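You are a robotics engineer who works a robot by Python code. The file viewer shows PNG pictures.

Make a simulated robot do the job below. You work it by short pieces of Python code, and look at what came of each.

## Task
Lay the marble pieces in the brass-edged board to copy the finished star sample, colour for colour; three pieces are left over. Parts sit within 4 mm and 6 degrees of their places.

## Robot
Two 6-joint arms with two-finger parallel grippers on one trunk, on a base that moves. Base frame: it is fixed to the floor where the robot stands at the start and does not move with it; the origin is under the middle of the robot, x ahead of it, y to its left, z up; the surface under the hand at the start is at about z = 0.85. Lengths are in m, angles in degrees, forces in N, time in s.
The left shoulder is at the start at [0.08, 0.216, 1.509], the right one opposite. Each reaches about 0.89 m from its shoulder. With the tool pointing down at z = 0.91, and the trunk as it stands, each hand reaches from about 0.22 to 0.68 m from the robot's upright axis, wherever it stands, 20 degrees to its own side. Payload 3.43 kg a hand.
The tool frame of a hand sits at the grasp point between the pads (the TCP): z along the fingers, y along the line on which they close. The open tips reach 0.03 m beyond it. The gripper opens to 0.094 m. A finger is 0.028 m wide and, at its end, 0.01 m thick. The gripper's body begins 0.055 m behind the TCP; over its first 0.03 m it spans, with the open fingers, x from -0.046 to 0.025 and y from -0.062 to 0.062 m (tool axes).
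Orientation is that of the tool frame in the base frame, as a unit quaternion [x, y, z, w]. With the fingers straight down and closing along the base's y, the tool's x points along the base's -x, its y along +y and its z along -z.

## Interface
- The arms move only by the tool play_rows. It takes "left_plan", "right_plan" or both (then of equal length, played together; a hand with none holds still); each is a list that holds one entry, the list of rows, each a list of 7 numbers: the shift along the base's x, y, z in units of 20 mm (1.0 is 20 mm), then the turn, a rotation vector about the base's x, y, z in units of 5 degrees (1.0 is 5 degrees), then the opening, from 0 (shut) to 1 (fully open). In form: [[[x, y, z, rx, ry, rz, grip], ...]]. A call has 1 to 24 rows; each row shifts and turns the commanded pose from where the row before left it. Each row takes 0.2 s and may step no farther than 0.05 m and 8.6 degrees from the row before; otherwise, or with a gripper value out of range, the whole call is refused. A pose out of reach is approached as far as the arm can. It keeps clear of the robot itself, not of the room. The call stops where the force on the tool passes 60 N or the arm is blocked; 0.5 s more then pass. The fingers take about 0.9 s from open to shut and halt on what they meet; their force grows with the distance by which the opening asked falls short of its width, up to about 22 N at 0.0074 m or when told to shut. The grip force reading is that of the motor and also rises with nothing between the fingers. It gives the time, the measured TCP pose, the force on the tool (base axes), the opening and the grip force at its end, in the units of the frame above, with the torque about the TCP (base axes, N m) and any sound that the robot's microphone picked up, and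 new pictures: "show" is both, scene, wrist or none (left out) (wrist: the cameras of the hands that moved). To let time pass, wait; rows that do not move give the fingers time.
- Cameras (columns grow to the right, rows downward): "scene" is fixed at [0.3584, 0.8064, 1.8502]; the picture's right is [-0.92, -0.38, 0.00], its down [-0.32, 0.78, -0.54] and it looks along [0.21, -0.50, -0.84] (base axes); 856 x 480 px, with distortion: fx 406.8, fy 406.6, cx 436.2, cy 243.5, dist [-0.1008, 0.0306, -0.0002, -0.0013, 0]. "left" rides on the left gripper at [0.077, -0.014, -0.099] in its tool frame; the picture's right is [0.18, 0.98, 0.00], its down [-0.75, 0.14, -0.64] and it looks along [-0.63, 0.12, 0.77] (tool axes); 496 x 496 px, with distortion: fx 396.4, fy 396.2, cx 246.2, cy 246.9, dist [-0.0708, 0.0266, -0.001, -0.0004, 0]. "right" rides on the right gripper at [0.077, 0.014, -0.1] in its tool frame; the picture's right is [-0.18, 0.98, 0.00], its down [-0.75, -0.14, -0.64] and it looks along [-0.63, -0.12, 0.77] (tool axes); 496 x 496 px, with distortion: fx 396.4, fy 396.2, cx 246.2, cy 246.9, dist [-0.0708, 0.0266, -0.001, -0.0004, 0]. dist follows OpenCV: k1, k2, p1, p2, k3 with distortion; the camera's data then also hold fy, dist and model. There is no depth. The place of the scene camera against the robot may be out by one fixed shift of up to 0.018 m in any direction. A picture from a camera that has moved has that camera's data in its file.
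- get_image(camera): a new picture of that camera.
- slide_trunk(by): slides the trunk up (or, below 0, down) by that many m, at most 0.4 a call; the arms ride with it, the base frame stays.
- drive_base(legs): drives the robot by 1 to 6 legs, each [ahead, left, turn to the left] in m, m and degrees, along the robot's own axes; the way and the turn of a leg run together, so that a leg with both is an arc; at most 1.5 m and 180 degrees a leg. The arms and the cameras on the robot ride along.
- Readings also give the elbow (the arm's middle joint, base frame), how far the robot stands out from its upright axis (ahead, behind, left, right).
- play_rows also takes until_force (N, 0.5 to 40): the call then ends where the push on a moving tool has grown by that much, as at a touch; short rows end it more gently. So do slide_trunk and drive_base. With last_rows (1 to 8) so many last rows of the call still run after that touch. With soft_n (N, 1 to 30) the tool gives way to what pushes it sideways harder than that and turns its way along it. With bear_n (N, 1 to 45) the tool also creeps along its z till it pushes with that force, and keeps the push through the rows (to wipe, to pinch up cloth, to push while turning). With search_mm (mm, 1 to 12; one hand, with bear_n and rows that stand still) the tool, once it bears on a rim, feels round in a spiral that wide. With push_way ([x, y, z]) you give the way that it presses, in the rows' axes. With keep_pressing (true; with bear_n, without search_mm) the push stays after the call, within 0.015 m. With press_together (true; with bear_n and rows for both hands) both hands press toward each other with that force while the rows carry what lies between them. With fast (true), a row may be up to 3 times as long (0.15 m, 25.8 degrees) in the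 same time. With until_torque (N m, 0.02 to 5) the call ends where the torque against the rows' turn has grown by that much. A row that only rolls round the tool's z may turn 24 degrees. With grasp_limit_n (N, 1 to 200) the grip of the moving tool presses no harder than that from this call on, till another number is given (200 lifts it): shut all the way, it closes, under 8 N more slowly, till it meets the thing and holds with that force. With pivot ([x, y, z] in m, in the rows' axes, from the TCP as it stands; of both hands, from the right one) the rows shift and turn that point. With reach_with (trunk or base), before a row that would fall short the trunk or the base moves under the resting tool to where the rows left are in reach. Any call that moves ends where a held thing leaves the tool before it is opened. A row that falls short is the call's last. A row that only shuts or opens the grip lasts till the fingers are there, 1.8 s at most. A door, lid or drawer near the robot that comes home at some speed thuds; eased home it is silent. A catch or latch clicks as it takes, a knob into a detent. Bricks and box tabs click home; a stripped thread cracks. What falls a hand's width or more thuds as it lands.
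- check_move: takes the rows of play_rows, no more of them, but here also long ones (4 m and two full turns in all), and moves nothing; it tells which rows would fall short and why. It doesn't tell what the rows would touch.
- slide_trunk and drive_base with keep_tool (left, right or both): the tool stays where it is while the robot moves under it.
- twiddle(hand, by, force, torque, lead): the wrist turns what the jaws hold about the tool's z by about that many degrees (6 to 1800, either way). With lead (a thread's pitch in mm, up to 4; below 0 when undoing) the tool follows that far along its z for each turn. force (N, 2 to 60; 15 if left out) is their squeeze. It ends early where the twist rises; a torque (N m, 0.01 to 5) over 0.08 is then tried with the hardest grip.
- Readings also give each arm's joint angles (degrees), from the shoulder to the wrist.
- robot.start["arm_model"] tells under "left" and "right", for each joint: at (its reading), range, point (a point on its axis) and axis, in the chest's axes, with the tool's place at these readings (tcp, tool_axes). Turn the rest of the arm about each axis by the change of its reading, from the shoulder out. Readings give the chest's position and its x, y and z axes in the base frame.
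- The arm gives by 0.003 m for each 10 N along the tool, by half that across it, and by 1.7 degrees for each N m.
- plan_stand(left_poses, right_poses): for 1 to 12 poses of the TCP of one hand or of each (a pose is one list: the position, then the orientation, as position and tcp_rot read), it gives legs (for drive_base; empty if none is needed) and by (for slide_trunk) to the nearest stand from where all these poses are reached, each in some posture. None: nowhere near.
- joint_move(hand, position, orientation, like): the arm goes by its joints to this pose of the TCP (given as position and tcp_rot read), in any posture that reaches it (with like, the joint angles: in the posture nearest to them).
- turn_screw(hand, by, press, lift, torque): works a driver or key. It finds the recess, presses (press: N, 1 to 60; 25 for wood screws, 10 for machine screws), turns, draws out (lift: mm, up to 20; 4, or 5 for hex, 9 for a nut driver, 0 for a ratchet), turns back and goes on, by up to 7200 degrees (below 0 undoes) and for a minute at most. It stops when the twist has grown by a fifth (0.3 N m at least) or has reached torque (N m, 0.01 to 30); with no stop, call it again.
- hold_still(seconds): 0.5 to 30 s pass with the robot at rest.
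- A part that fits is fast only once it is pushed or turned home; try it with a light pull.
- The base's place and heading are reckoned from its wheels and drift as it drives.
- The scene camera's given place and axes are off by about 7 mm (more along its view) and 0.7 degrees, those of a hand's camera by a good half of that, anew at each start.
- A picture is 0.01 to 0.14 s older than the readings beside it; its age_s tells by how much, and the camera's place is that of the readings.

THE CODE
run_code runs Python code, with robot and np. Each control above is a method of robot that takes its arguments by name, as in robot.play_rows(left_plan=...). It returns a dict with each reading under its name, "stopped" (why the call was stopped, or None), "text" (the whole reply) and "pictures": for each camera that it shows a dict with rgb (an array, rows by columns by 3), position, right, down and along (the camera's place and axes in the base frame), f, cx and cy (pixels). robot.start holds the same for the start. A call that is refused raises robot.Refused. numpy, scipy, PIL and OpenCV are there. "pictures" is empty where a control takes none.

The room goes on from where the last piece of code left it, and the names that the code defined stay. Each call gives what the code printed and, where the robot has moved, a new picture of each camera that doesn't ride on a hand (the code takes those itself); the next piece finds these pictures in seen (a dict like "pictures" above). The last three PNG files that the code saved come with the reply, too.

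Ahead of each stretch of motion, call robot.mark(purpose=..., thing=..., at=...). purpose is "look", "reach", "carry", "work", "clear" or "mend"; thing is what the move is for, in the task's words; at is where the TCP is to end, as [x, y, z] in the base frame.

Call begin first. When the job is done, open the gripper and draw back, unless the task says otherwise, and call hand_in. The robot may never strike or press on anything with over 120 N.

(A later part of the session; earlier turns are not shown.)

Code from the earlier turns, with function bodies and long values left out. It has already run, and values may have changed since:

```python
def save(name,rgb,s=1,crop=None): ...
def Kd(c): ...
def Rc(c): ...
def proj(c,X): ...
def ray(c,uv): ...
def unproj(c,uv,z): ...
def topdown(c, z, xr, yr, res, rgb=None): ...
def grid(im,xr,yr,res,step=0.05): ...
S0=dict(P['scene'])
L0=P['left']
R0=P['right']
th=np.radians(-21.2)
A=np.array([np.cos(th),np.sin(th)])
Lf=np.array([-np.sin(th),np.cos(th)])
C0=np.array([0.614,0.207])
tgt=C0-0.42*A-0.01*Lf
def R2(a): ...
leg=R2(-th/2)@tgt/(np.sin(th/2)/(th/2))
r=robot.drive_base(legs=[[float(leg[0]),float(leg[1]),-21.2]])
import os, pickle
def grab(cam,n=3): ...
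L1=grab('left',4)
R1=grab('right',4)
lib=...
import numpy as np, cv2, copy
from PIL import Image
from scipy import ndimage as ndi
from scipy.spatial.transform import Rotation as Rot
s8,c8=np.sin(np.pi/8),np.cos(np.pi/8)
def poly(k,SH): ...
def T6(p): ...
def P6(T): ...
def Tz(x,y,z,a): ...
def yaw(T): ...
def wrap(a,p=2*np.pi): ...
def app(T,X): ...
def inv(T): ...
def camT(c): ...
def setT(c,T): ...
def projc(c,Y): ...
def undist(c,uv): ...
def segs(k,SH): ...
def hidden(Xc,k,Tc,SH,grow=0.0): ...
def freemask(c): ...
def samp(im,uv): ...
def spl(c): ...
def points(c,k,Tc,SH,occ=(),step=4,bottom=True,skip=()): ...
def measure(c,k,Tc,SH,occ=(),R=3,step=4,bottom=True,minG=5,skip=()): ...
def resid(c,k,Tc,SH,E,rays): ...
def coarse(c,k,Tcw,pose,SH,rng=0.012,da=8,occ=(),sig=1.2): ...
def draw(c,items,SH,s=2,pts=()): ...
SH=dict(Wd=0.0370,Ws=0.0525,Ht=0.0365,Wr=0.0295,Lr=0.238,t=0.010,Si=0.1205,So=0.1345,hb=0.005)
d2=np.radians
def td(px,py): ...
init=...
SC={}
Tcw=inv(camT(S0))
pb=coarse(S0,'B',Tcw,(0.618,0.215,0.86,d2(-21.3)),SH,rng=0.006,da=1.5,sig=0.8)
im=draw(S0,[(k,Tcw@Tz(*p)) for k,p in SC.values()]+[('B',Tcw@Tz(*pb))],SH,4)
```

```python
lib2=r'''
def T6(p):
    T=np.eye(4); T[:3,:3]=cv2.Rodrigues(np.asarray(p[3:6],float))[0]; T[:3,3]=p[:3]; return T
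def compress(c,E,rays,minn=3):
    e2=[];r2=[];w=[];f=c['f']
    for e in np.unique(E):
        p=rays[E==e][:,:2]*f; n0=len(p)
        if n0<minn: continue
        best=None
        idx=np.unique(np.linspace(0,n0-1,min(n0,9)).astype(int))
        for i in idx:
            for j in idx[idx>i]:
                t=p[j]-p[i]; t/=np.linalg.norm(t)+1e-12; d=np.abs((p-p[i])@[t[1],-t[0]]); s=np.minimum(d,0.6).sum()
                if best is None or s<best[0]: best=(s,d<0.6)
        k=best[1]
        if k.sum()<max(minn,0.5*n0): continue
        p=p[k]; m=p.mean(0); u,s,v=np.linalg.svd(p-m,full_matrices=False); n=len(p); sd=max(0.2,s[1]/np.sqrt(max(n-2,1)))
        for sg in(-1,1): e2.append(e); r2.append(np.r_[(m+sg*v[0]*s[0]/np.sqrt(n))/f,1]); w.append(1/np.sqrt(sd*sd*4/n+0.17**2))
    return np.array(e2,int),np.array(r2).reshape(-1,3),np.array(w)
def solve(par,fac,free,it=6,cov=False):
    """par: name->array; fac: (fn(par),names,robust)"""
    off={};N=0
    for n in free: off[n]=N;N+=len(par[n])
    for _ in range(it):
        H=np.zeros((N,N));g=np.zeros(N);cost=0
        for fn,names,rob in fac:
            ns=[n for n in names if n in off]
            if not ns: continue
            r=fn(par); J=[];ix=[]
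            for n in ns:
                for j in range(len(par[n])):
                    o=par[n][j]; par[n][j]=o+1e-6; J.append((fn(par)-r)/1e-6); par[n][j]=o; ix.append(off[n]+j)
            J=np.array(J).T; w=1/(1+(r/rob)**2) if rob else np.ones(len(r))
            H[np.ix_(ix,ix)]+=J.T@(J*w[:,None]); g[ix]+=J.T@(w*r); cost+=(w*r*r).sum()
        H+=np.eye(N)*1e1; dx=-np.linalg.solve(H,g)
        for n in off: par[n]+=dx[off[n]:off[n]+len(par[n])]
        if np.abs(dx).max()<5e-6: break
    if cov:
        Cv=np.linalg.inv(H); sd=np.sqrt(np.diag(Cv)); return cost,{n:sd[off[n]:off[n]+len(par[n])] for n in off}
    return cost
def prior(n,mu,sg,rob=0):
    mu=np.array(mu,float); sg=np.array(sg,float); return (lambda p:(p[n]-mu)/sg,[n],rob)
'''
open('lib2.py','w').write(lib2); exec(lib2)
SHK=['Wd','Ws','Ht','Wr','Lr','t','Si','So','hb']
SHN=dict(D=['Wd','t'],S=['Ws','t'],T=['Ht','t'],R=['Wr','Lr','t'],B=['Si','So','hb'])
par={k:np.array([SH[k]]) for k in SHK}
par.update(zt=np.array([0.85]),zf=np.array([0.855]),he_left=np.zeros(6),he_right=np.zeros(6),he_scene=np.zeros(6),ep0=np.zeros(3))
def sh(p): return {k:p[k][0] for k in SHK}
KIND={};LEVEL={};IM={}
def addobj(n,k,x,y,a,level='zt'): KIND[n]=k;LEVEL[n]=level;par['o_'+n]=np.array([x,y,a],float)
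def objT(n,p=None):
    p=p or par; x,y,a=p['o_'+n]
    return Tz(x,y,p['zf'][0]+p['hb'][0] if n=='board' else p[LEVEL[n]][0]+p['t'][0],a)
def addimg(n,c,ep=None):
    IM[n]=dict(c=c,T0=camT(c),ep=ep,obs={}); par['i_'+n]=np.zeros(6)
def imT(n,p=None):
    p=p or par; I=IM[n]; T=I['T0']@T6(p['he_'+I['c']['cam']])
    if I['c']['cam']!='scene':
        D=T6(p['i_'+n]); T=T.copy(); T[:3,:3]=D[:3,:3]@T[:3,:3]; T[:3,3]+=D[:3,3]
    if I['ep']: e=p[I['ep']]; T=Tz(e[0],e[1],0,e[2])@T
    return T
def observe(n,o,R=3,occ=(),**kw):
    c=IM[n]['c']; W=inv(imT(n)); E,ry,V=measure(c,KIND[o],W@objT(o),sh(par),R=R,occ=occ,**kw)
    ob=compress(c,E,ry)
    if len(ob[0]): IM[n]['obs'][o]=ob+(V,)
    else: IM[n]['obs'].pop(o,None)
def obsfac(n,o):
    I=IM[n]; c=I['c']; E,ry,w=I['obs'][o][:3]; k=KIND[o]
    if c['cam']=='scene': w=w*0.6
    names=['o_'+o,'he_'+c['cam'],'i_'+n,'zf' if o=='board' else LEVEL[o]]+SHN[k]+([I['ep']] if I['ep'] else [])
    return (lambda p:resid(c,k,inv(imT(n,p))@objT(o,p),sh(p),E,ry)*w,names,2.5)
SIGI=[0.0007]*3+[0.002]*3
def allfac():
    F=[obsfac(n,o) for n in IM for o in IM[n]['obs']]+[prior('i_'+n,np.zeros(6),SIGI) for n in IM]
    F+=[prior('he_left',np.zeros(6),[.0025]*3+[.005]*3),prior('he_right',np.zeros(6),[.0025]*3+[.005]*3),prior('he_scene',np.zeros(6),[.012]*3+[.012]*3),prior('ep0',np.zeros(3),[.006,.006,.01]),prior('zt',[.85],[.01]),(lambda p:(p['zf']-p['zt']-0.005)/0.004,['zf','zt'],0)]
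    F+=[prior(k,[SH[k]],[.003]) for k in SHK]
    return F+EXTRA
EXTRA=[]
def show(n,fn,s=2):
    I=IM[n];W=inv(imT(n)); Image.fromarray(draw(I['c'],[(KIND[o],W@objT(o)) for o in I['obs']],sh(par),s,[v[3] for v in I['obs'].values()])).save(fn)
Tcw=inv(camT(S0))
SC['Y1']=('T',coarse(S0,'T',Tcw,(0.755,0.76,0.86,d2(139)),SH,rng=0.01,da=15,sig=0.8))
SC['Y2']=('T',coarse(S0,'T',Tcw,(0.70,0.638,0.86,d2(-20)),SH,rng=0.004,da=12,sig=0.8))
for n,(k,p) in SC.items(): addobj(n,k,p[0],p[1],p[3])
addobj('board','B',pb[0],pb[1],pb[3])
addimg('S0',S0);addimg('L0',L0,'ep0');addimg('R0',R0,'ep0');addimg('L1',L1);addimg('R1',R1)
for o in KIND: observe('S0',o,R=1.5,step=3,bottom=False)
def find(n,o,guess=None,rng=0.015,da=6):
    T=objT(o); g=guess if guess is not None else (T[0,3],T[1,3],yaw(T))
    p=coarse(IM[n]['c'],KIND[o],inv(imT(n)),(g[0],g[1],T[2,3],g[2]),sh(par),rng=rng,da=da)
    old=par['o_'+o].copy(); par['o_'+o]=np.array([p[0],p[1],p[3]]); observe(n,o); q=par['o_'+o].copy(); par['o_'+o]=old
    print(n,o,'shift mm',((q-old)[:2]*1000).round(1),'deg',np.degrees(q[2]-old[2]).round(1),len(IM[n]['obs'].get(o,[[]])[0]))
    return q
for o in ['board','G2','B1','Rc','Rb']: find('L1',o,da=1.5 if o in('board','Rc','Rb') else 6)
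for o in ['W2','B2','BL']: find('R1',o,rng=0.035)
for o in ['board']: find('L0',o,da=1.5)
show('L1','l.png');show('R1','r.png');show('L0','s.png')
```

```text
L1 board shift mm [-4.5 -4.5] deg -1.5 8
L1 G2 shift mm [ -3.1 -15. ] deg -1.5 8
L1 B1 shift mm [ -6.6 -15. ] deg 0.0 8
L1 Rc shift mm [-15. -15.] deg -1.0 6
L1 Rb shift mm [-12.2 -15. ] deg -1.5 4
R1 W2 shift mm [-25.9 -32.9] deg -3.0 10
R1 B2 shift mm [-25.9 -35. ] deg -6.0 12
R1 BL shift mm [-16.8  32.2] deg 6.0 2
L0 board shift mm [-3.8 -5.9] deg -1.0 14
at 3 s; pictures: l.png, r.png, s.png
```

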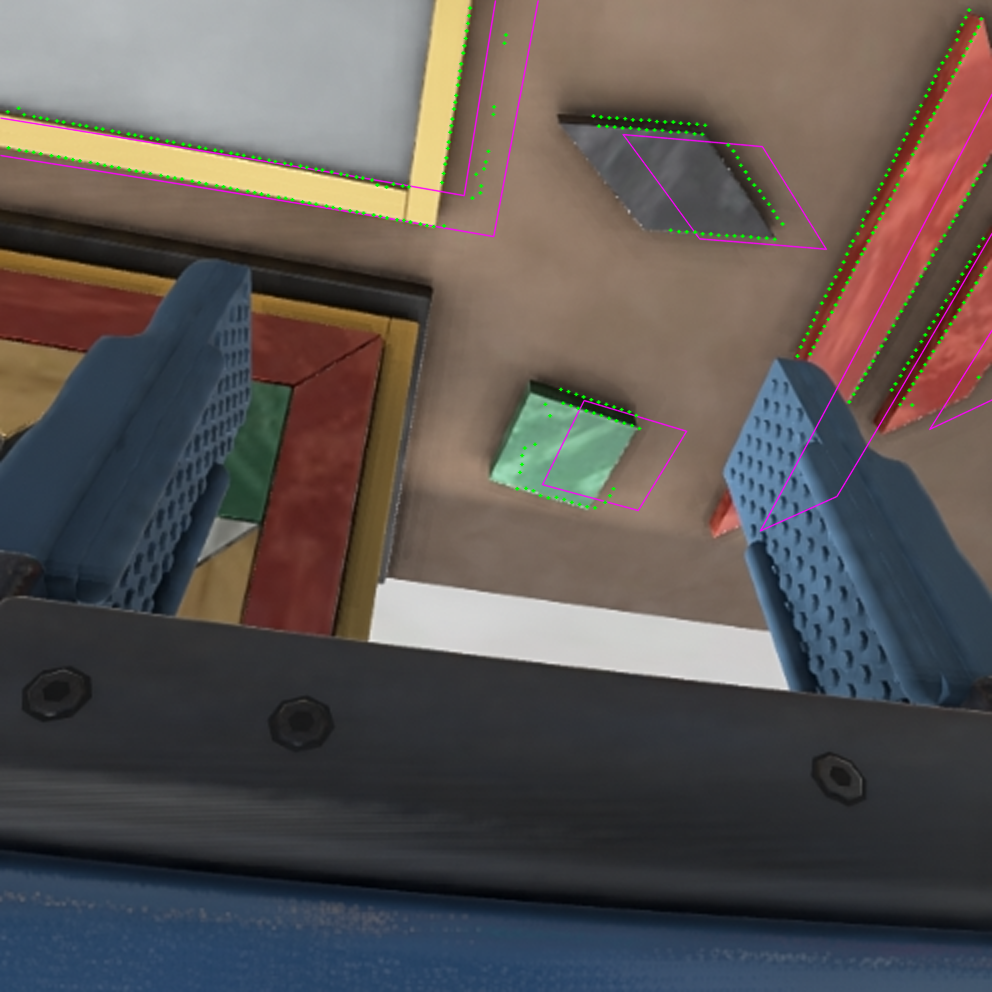

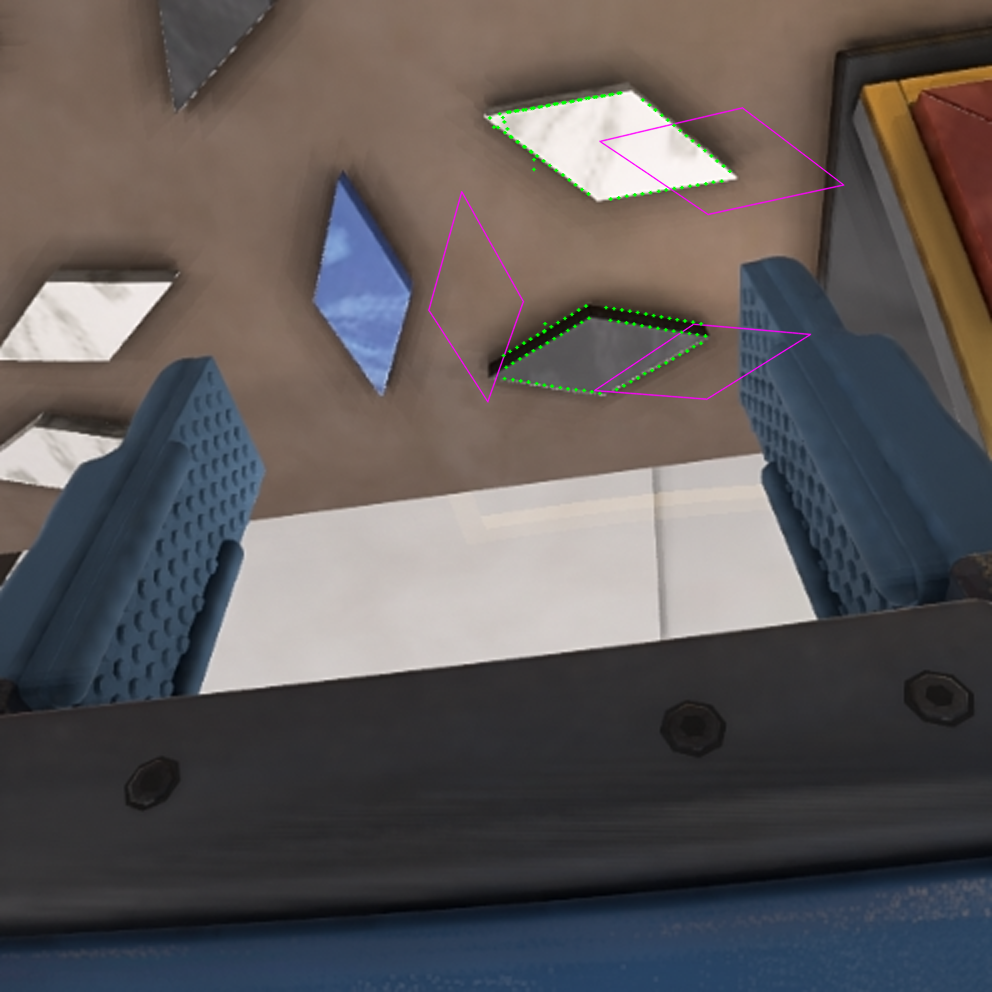

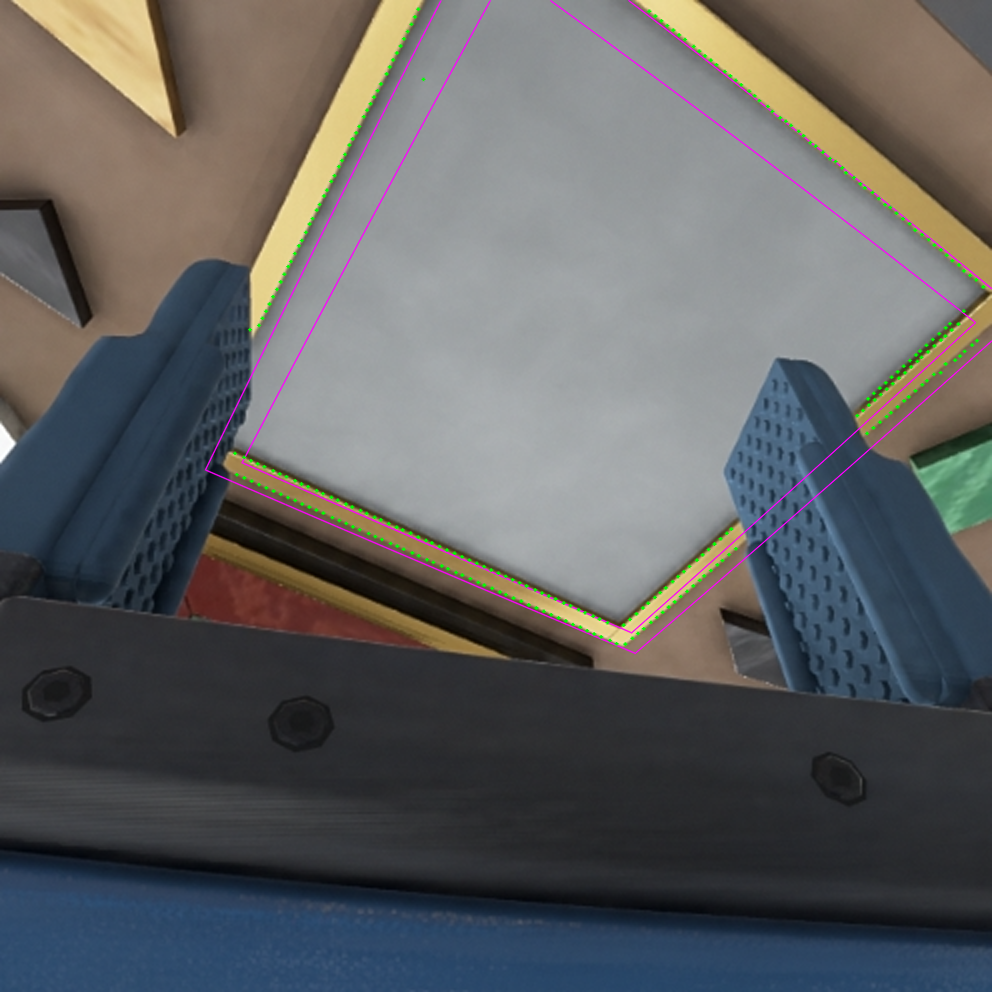

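```python
def verts(o,p=None):
    p=p or par; S=segs(KIND[o],sh(p)); return S[:8 if KIND[o]=='B' else len(S)//2,0]
PT=[]
def addpt(n,o,px,sh2):
    c=IM[n]['c']; uv=projc(c,app(inv(imT(n))@objT(o),verts(o))); px=np.array(px)/2-.25
    j=int(np.linalg.norm(uv+np.array(sh2)/2-px,axis=1).argmin()) if not isinstance(sh2,int) else sh2
    PT.append((lambda p:(projc(c,app(inv(imT(n,p))@objT(o,p),verts(o,p)[j:j+1]))[0]-px)/1.0,['o_'+o,'he_'+c['cam'],'i_'+n,'zt','zf']+SHN[KIND[o]]+([IM[n]['ep']] if IM[n]['ep'] else []),0))
addpt('L1','board',(437,226),5);addpt('L1','board',(409,190),1)
for q in [(530,393),(637,428),(587,509),(490,478)]: addpt('L1','G2',q,(-52,-5))
for q in [(560,123),(701,133),(775,237),(640,229)]: addpt('L1','B1',q,(-58,-10))
addpt('L0','board',(622,645),5);addpt('L0','board',(620,624),1);addpt('L0','board',(990,293),2)
for q in [(484,116),(632,90),(737,178),(598,201)]: addpt('R1','W2',q,(-110,-15))
for q in [(489,378),(591,317),(708,336),(605,396)]: addpt('R1','B2',q,(-105,-5))
c=R0
for o,q in [('BL',(668,441)),('BL',(672,340)),('W2',(908,250)),('W2',(945,348))]:
    X=unproj(c,[np.array(q)/2],0.86)[0]+[0.022,0.03,0]; addpt('R0',o,q,int(np.linalg.norm(app(objT(o),verts(o))-X,axis=1).argmin()))
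for n in ['L0','L1','R1']: IM[n]['obs']={}
def report(sd=None):
    for k in SHK+['zt','zf']: print(k,(par[k]*1000).round(2),'' if sd is None or k not in sd else (sd[k]*1000).round(2),end='; ')
    print()
    for k in ['he_left','he_right','he_scene']: print(k,(par[k][:3]*1000).round(2),np.degrees(par[k][3:]).round(3),'' if sd is None or k not in sd else ((sd[k][:3]*1000).round(2),np.degrees(sd[k][3:]).round(3)))
    print('ep0',par['ep0'].round(4),'board',par['o_board'][:2].round(4),np.degrees(par['o_board'][2]).round(2))
print(solve(par,allfac()+PT,list(par),8)); report()
def fromcorners(n,name,k,px):
    c=setT(IM[n]['c'],imT(n)); X=unproj(c,np.array(px)/2-.25,par['zt'][0]+par['t'][0])[:,:2]; return X
X=fromcorners('R0','W4','D',[(323,280),(561,279)]); addobj('W4','D',*X.mean(0),np.arctan2(*(X[1]-X[0])[::-1]))
X=fromcorners('R0','W3','D',[(316,358),(314,433)]); addobj('W3','D',*X.mean(0),np.arctan2(*(X[1]-X[0])[::-1])+np.pi/2)
X=fromcorners('R0','B5','D',[(680,140),(826,95)]); 
for o in ['W4','W3']: par['o_'+o]=find('R0',o,rng=0.005,da=9)
for R in (4,2.5,2):
    for n,os_ in dict(L1=['board','G2','B1','Rc','Rb'],R1=['W2','B2','W3','W4'],L0=['board','Y3','G3','B1'],R0=['W3','W4','W2','Rd']).items():
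        for o in os_: observe(n,o,R=R)
    for o in list(IM['S0']['obs']): observe('S0',o,R=1.5,step=3,bottom=False)
    cost,sd=solve(par,allfac()+(PT if R==4 else []),list(par),6,True); print(cost)
report(sd)
show('L1','l.png');show('R1','r.png');show('L0','s.png')
```

```text
69.79933285862302
Wd [37.35] ; Ws [53.52] ; Ht [37.5] ; Wr [28.78] ; Lr [242.82] ; t [9.5] ; Si [122.76] ; So [135.39] ; hb [5.77] ; zt [853.05] ; zf [859.42] ; 
he_left [-2.9  -1.56 -1.75] [ 0.171 -0.198 -0.039] 
he_right [3.28 0.18 0.98] [ 0.029  0.221 -0.114] 
he_scene [-7.29 -3.47 -0.89] [0.48  1.504 0.94 ] 
ep0 [ 0.0004 -0.0015 -0.0068] board [0.6017 0.1944] -22.7
R0 W4 shift mm [-0.1 -0.8] deg 0.0 12
R0 W3 shift mm [-0.8 -0.1] deg -1.5 10
193.33204890028918
161.4194531562208
158.77862355629512
Wd [37.18] [0.24]; Ws [53.42] [0.35]; Ht [37.56] [0.53]; Wr [28.47] [0.21]; Lr [241.64] [1.55]; t [11.34] [0.12]; Si [123.53] [0.73]; So [135.19] [0.8]; hb [6.37] [0.32]; zt [852.89] [2.61]; zf [860.55] [2.6]; 
he_left [-1.73  0.02 -3.69] [ 0.461 -0.763 -0.479] (array([2.09, 1.9 , 1.85]), array([0.12 , 0.167, 0.175]))
he_right [ 2.66 -1.12  3.15] [-0.051  0.179 -0.096] (array([2.15, 1.93, 1.88]), array([0.166, 0.178, 0.199]))
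he_scene [ -2.54 -10.17   2.68] [0.275 1.411 0.704] (array([4.89, 4.89, 6.03]), array([0.207, 0.205, 0.195]))
ep0 [-0.0005  0.0001 -0.0078] board [0.5999 0.1907] -22.49
at 3 s; pictures: l.png, r.png, s.png
```

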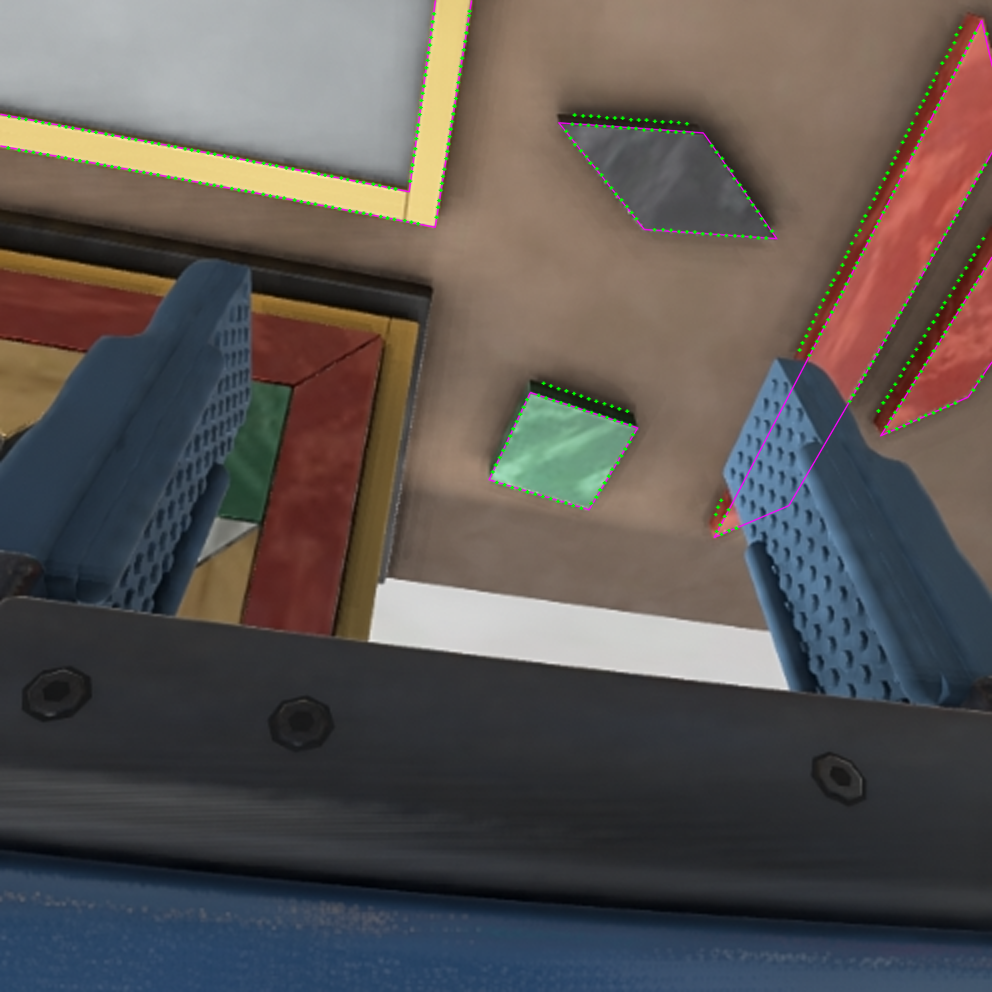

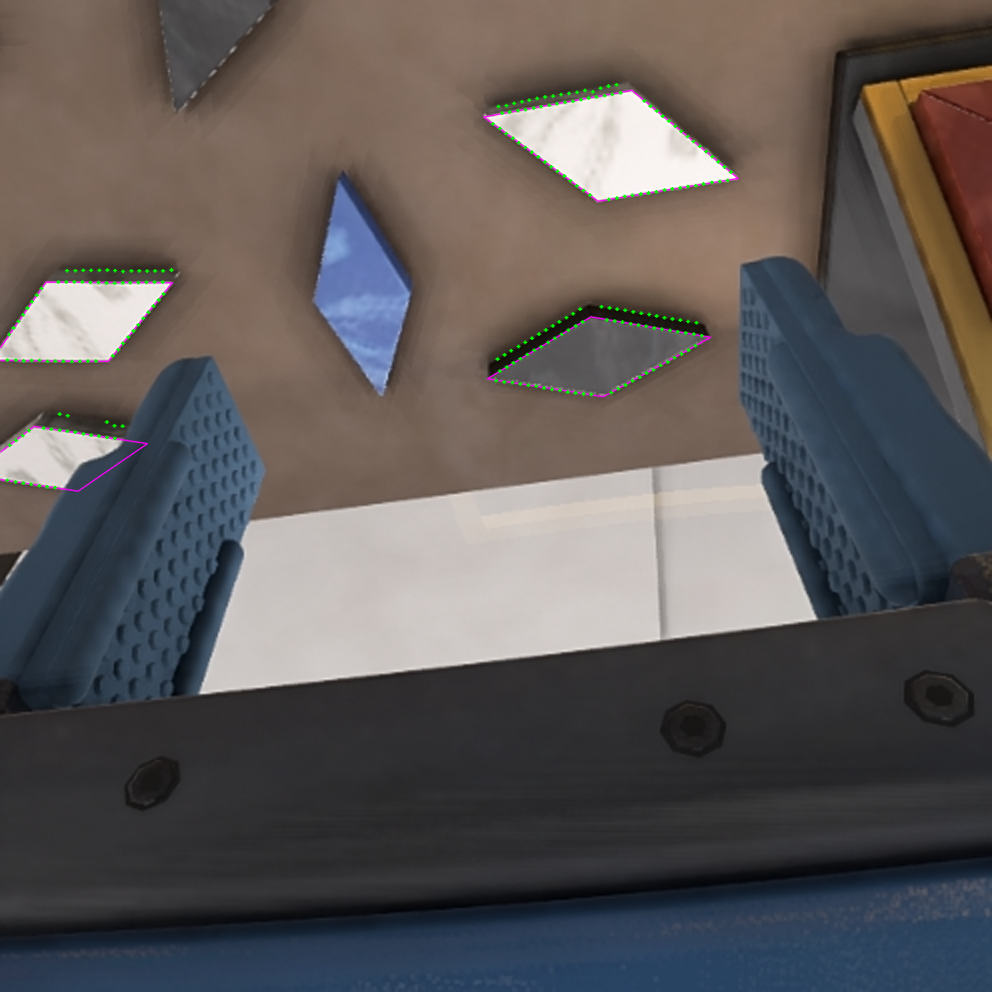

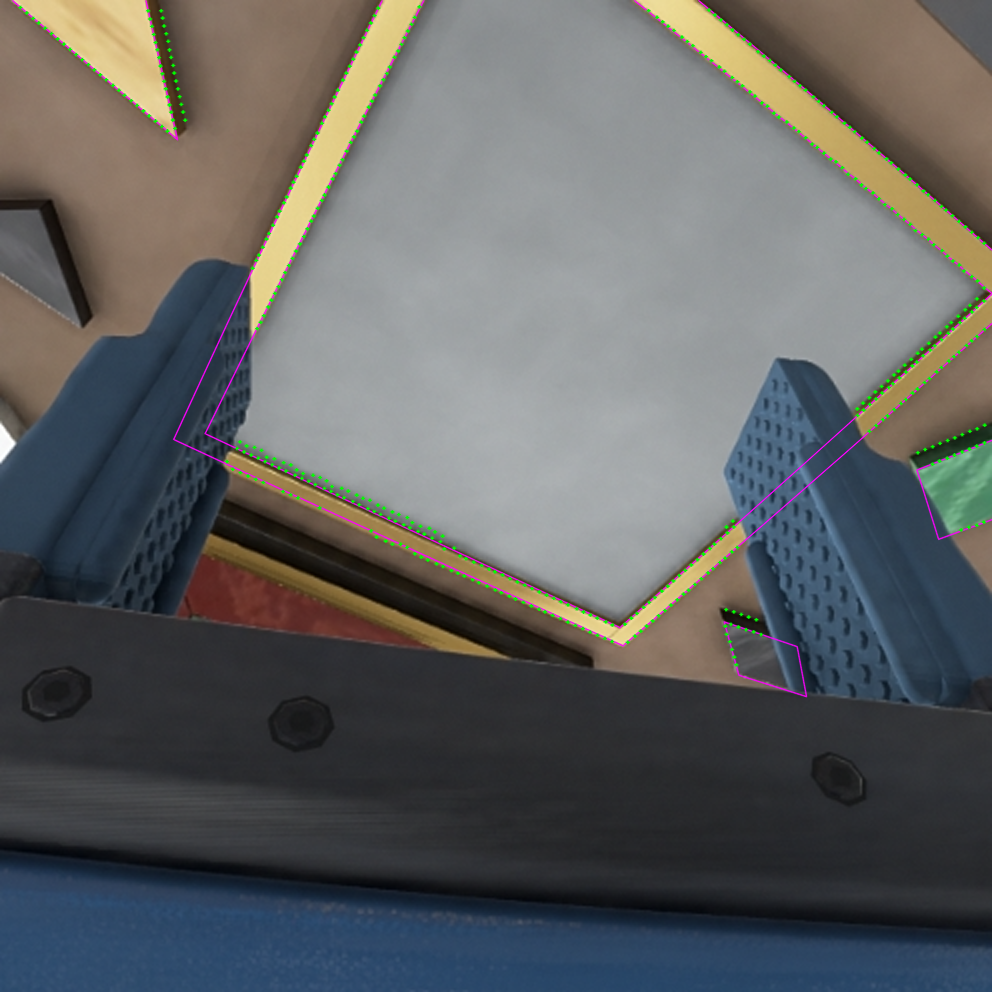

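```python
lib3=r'''
FLIP=np.diag([-1.,1,-1,1])
def toolT(q): return Tz(*q[:4])@FLIP
def path(q0,way,vmax=0.04,wmax=8.2,blend=0.03,ramp=2.5,nmin=2):
    """q: x,y,z,yaw(rad),gap(m); returns the poses after each row"""
    Q=[np.array(q0,float)]+[np.array(w,float) for w in way]; pts=[Q[0]]
    for i in range(1,len(Q)-1):
        la,lb=np.linalg.norm((Q[i]-Q[i-1])[:3]),np.linalg.norm((Q[i+1]-Q[i])[:3])
        a=Q[i]+(Q[i-1]-Q[i])*min(0.5,blend/max(la,1e-6)); b=Q[i]+(Q[i+1]-Q[i])*min(0.5,blend/max(lb,1e-6))
        pts+=[(1-t)**2*a+2*t*(1-t)*Q[i]+t*t*b for t in np.linspace(0,1,12)]
    pts=np.array(pts+[Q[-1]]); d=np.diff(pts,axis=0)
    cs=np.maximum.reduce([np.linalg.norm(d[:,:3],axis=1)/vmax,np.abs(np.degrees(d[:,3]))/wmax,np.abs(d[:,4])/0.02])+1e-9
    s=np.r_[0,np.cumsum(cs)]; N=nmin
    while True:
        i=np.arange(N)+.5; v=np.minimum(1,np.minimum(i,N-i)/ramp)
        if v.sum()>=s[-1]: break
        N+=1
    ss=np.cumsum(v)/v.sum()*s[-1]
    return np.stack([np.interp(ss,s,pts[:,j]) for j in range(5)],1)
def torows(q0,Qs):
    d=np.diff(np.r_[[q0],Qs],axis=0)
    return [[float(a[0]/.02),float(a[1]/.02),float(a[2]/.02),0.,0.,float(np.degrees(a[3])/5),float(np.clip(q[4]/0.094,0,1))] for a,q in zip(d,Qs)]
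def readq(r,h):
    R=Rot.from_quat(r[h+'_tcp_rot']).as_matrix(); a=np.arctan2(-R[0,1],R[1,1])
    return np.r_[r[h+'_position'],CMD[h][3]+wrap(a-CMD[h][3])],np.degrees(R[:2,2])
def status(r,h):
    q,tl=readq(r,h); d=q-CMD[h][:4]; LOG.append((h,CMD[h].copy(),q,tl,r[h+'_joint angles'],r['chest position']))
    print(h,'t',r['t'],'cmd',CMD[h][:3].round(4),'psi %.1f'%np.degrees(CMD[h][3]-TH),'read-cmd',(d[:3]*1000).round(1),'%.2f'%np.degrees(d[3]),'tilt',tl.round(2),'F',r[h+'_force'],'gap',r[h+'_finger_gap'],'gf',r[h+'_gripper_force'],'j',r[h+'_joint angles'],'chest z',r['chest position'][2],'STOP: '+str(r['stopped']) if r['stopped'] else '')
    extra=[l for l in r['text'].split('\n') if not l.startswith(('t:','left_','right_','trunk travel','robot x','stands out','chest '))]
    if any(e.strip() for e in extra): print('  >>',' | '.join(extra))
def play(plans,**kw):
    """plans: hand -> poses after each row"""
    global LAST
    N=max(len(v) for v in plans.values()); plans={h:np.r_[v,np.repeat(v[-1:],N-len(v),0)] for h,v in plans.items()}
    nch=int(np.ceil(N/24)); edges=np.linspace(0,N,nch+1).round().astype(int)
    for a,b in zip(edges[:-1],edges[1:]):
        r=robot.play_rows(**{h+'_plan':[torows(CMD[h],v[a:b])] for h,v in plans.items()},**kw); LAST=r
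        for h,v in plans.items(): CMD[h]=v[b-1].copy()
        if r['stopped']: break
    for h in plans: status(r,h)
    return r
def check(h,Qs):
    rows=torows(CMD[h],Qs[np.unique(np.linspace(0,len(Qs)-1,min(len(Qs),24)).round().astype(int))])
    return robot.check_move(**{h+'_plan':[rows]})['text']
'''
open('lib3.py','w').write(lib3); exec(lib3)
LOG=[]
TH=d2(-21.6)
CMD=dict(left=np.array([0.7478,0.2998,1.0660,TH,0.094]),right=np.array([0.6540,-0.1182,1.0668,TH,0.094]))
def uv(p): return R2(-par['o_board'][2])@(np.array(p[:2])-par['o_board'][:2])
for o in KIND: print(o,par['o_'+o][:2].round(4),'uv',uv(par['o_'+o]).round(3),'yaw-rel %.1f'%np.degrees(par['o_'+o][2]-par['o_board'][2]))
print('robot uv',uv([0.2185,0.348]))
x,y,a=par['o_Rc']
Qs=path(CMD['left'],[[x,y,0.955,a,0.044]])
print(len(Qs),check('left',Qs))
```

```text
G1 [0.9679 0.5552] uv [0.201 0.477] yaw-rel 18.2
G2 [0.8957 0.296 ] uv [0.233 0.21 ] yaw-rel -9.1
G3 [0.6279 0.4074] uv [-0.057  0.211] yaw-rel 63.7
Ra [0.7935 0.6325] uv [0.01  0.482] yaw-rel 1.1
Rb [0.8065 0.5055] uv [0.07 0.37] yaw-rel -0.7
Rc [0.8575 0.4269] uv [0.148 0.317] yaw-rel -0.7
Rd [ 0.4358 -0.3573] uv [ 0.058 -0.569] yaw-rel 3.6
Y1 [0.7434 0.731 ] uv [-0.074  0.554] yaw-rel 160.8
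Y2 [0.6914 0.6177] uv [-0.079  0.43 ] yaw-rel 1.3
Y3 [0.4969 0.0044] uv [-0.024 -0.211] yaw-rel 77.6
W1 [0.6266 0.5488] uv [-0.112  0.341] yaw-rel 105.7
B1 [0.7773 0.3552] uv [0.101 0.22 ] yaw-rel 75.7
B2 [ 0.7615 -0.1285] uv [ 0.271 -0.233] yaw-rel 92.9
W2 [ 0.6866 -0.0828] uv [ 0.185 -0.219] yaw-rel 68.0
BL [ 0.6868 -0.1969] uv [ 0.229 -0.325] yaw-rel -2.2
B4 [ 0.4385 -0.0801] uv [-0.046 -0.312] yaw-rel 90.1
board [0.5999 0.1907] uv [0. 0.] yaw-rel 0.0
W4 [ 0.6295 -0.3062] uv [ 0.217 -0.448] yaw-rel 101.9
W3 [ 0.6727 -0.3747] uv [ 0.284 -0.495] yaw-rel 91.8
robot uv [-0.41254504 -0.00056534]
8 every row is in reach
at 3 s; pictures: scene
```

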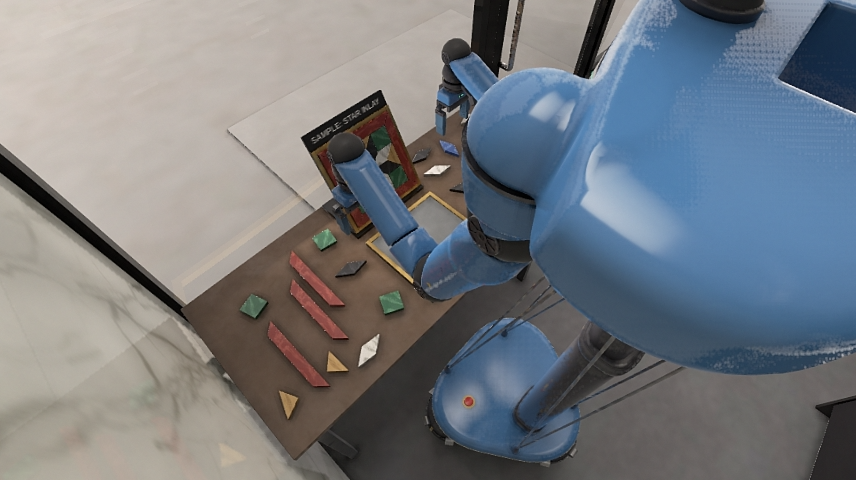

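```python
robot.mark(purpose='reach',thing='red marble strip',at=[float(x),float(y),0.89])
r=play({'left':Qs})
L2=grab('left',4); L2['cmd']=CMD['left'].copy(); addimg('L2',L2)
for o in ['Rc','Rb','G2','B1']: find('L2',o,rng=0.006,da=1.5)
show('L2','l.png')
print(P6(inv(toolT(CMD['left']))@camT(L2)))
```

```text
left t 5.8 cmd [0.8575 0.4269 0.955 ] psi -1.6 read-cmd [ 0.2 -0.8  0.1] 0.09 tilt [-0.02 -0.11] F [0.7, 0.5, 0.8] gap 0.0436 gf 0.1 j [10.9, 23.1, 0.0, 68.2, 0.0, -91.3, -12.4] chest z 1.5093 
  >> left joints allow a turn about the tool's z of: [160.0, -180.0]
L2 Rc shift mm [2.4 1.7] deg -0.0 6
L2 Rb shift mm [2.4 3.1] deg -0.0 8
L2 G2 shift mm [ 1.7 -0.4] deg 0.0 10
L2 B1 shift mm [5.9 3.1] deg 1.5 8
[ 0.07552118 -0.01576916 -0.0988     -0.58079241 -0.47995965  1.32320732]
at 6 s; pictures: scene, l.png
```

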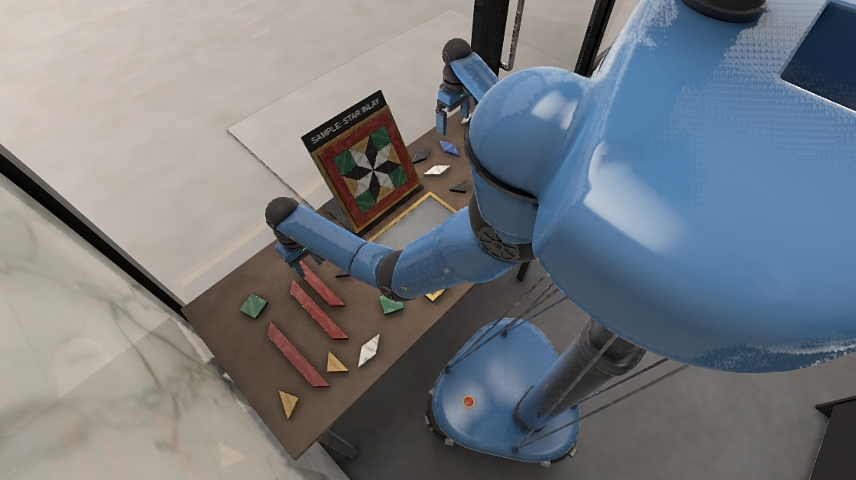

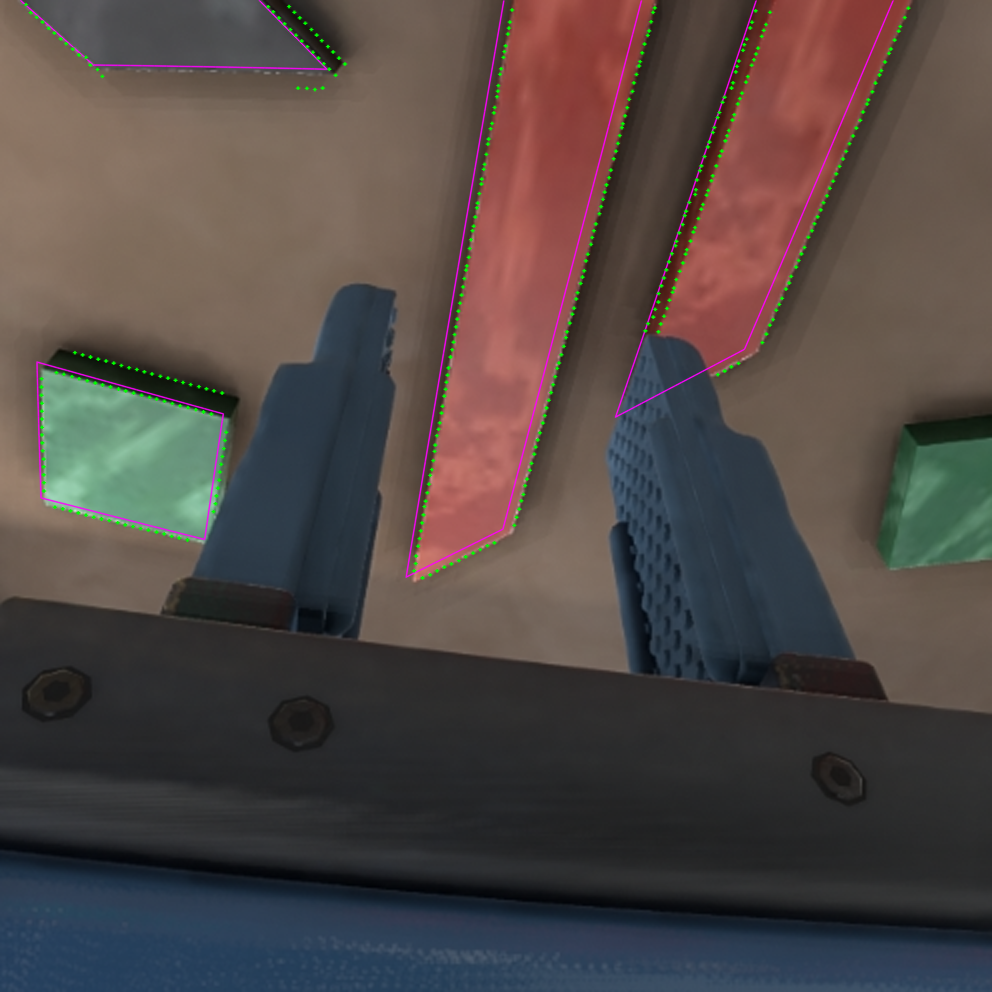

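```python
def mkmount(p,r,a):
    a=np.array(a)/np.linalg.norm(a); r=np.array(r,float); r-=a*(r@a); r/=np.linalg.norm(r)
    T=np.eye(4); T[:3,:3]=np.array([r,np.cross(a,r),a]).T; T[:3,3]=p; return T
MOUNT=dict(left=mkmount([0.077,-0.014,-0.099],[0.1838,0.983,0],[-0.632,0.118,0.766]),right=mkmount([0.077,0.014,-0.100],[-0.1838,0.983,0],[-0.632,-0.118,0.766]))
def dpose(T,T0): return np.r_[T[:3,3]-T0[:3,3],cv2.Rodrigues(T[:3,:3]@T0[:3,:3].T)[0].ravel()]
def addimg(n,c,ep=None,r=None,loose=False):
    h=c['cam']
    if h=='scene': IM[n]=dict(c=c,T0=camT(c),ep=None,obs={},reads=[],loose=True); par['i_'+n]=np.zeros(6); return
    T0=toolT(c['cmd']); reads=[dpose(camT(c)@inv(MOUNT[h]),T0)]
    if r is not None:
        T=np.eye(4);T[:3,:3]=Rot.from_quat(r[h+'_tcp_rot']).as_matrix();T[:3,3]=r[h+'_position']; reads.append(dpose(T,T0))
    IM[n]=dict(c=c,T0=T0,ep=ep,obs=IM.get(n,{}).get('obs',{}),reads=reads,loose=loose); par['i_'+n]=par['off_'+h].copy()
def handT(n,p=None):
    p=p or par; I=IM[n]; T=I['T0'].copy(); D=T6(p['i_'+n]); T[:3,:3]=D[:3,:3]@T[:3,:3]; T[:3,3]+=D[:3,3]
    if I['ep']: e=p[I['ep']]; T=Tz(e[0],e[1],0,e[2])@T
    return T
def HE(h,p=None): return MOUNT[h]@T6((p or par)['he_'+h])
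def imT(n,p=None):
    p=p or par; h=IM[n]['c']['cam']
    return IM[n]['T0']@T6(p['he_scene']) if h=='scene' else handT(n,p)@HE(h,p)
SGC=np.array([.0005]*3+[.0012]*3); SGR=np.array([.001]*3+[.002]*3)
def imfac(n):
    I=IM[n]; h=I['c']['cam']
    if h=='scene': return [prior('i_'+n,np.zeros(6),SIGI)]
    s=SGC*(3 if I['loose'] else 1)
    return [(lambda p:(p['i_'+n]-p['off_'+h])/s,['i_'+n,'off_'+h],0)]+[prior('i_'+n,q,SGR) for q in I['reads']]
def allfac():
    F=[obsfac(n,o) for n in IM for o in IM[n]['obs']]+[f for n in IM for f in imfac(n)]
    F+=[prior('he_left',np.zeros(6),[.0025]*3+[.005]*3),prior('he_right',np.zeros(6),[.0025]*3+[.005]*3),prior('he_scene',np.zeros(6),[.012]*3+[.012]*3),prior('ep0',np.zeros(3),[.006,.006,.01]),prior('zt',[.85],[.01]),(lambda p:(p['zf']-p['zt']-0.006)/0.004,['zf','zt'],0)]
    F+=[prior(k,[SH[k]],[.003]) for k in SHK]+[prior('off_'+h,np.zeros(6),[.002]*3+[.003]*3) for h in ('left','right')]
    return F+EXTRA
par['off_left']=np.zeros(6);par['off_right']=np.zeros(6)
L0['cmd']=np.array([0.5100,0.1502,1.0662,0,0.094]);R0['cmd']=np.array([0.5765,-0.2728,1.0668,0,0.094])
L1['cmd']=np.array([0.7478,0.2998,1.0660,TH,0.094]);R1['cmd']=CMD['right'].copy()
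addimg('L0',L0,'ep0',robot.start,True);addimg('R0',R0,'ep0',robot.start,True);addimg('L1',L1);addimg('R1',R1);addimg('L2',L2,r=r)
for n in ['L0','R0','L1','R1','L2']: print(n,[(np.r_[q[:3]*1000,np.degrees(q[3:])]).round(2).tolist() for q in IM[n]['reads']])
im=np.concatenate([cv2.resize(c['rgb'][y-20:y+20,x-20:x+20],None,fx=10,fy=10,interpolation=cv2.INTER_CUBIC) for c,x,y in [(L1,124,133),(L1,389,179),(L1,362,235)]],1)
im2=np.concatenate([cv2.resize(c['rgb'][y-20:y+20,x-20:x+20],None,fx=10,fy=10,interpolation=cv2.INTER_CUBIC) for c,x,y in [(L2,197,145),(L2,324,167),(L2,304,228)]],1)
im3=np.concatenate([cv2.resize(c['rgb'][y-20:y+20,x-20:x+20],None,fx=10,fy=10,interpolation=cv2.INTER_CUBIC) for c,x,y in [(R1,371,132),(R1,106,178),(R1,133,235)]],1)
Image.fromarray(np.concatenate([im,im2,im3],0)).save('l.png')
for R in (3,2):
    cost,sd=solve(par,allfac(),list(par),5,True)
    for o in ['Rc','Rb','G2','B1','G1']: observe('L2',o,R=R)
cost,sd=solve(par,allfac(),list(par),5,True);print(cost);report(sd)
for h,g in [('left',.0937),('left',.0436),('right',.0938)]:
    print(h,projc(L1,app(inv(HE(h)),[[.014,-g/2,.03],[.014,g/2,.03],[-.014,g/2,.03],[-.014,-g/2,.03]])).round(1).tolist())
show('L2','r.png')
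```

```text
L0 [[-0.04, -0.4, -0.88, 0.04, -0.15, 0.03], [0.8, 0.4, -0.2, 0.0, -0.11, 0.0]]
R0 [[-0.96, 0.89, 0.14, 0.03, 0.04, 0.03], [1.1, 0.4, -0.4, 0.0, 0.0, 0.0]]
L1 [[2.07, -0.72, -1.31, -0.04, -0.13, -0.02]]
R1 [[-0.62, 0.11, -0.85, -0.07, 0.09, 0.0]]
L2 [[0.59, -1.87, -0.32, 0.06, 0.07, 0.17], [0.16, -0.8, 0.1, -0.11, 0.02, 0.09]]
179.39688270258395
Wd [37.47] [0.12]; Ws [53.66] [0.17]; Ht [37.6] [0.49]; Wr [28.88] [0.1]; Lr [243.4] [1.01]; t [11.44] [0.08]; Si [124.25] [0.36]; So [135.92] [0.4]; hb [9.14] [0.34]; zt [852.04] [1.96]; zf [856.61] [2.01]; 
he_left [-2.89 -0.9  -1.92] [ 0.252 -0.292 -0.149] (array([1.95, 1.88, 1.83]), array([0.081, 0.109, 0.124]))
he_right [ 3.33 -0.53  1.52] [-0.026  0.125 -0.043] (array([1.98, 1.9 , 1.84]), array([0.158, 0.165, 0.188]))
he_scene [ -6.31 -10.6   -6.22] [0.161 1.531 0.746] (array([4.48, 4.65, 3.36]), array([0.189, 0.184, 0.138]))
ep0 [-0.0024 -0.0008 -0.0084] board [0.6005 0.1924] -22.53
left [[131.2, 136.0], [384.3, 179.7], [358.0, 237.1], [130.9, 202.1]]
left [[202.4, 147.8], [320.7, 168.3], [300.4, 228.1], [194.3, 211.8]]
right [[105.6, 173.4], [364.0, 129.2], [363.9, 197.1], [132.6, 232.2]]
at 6 s; pictures: l.png, r.png
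```

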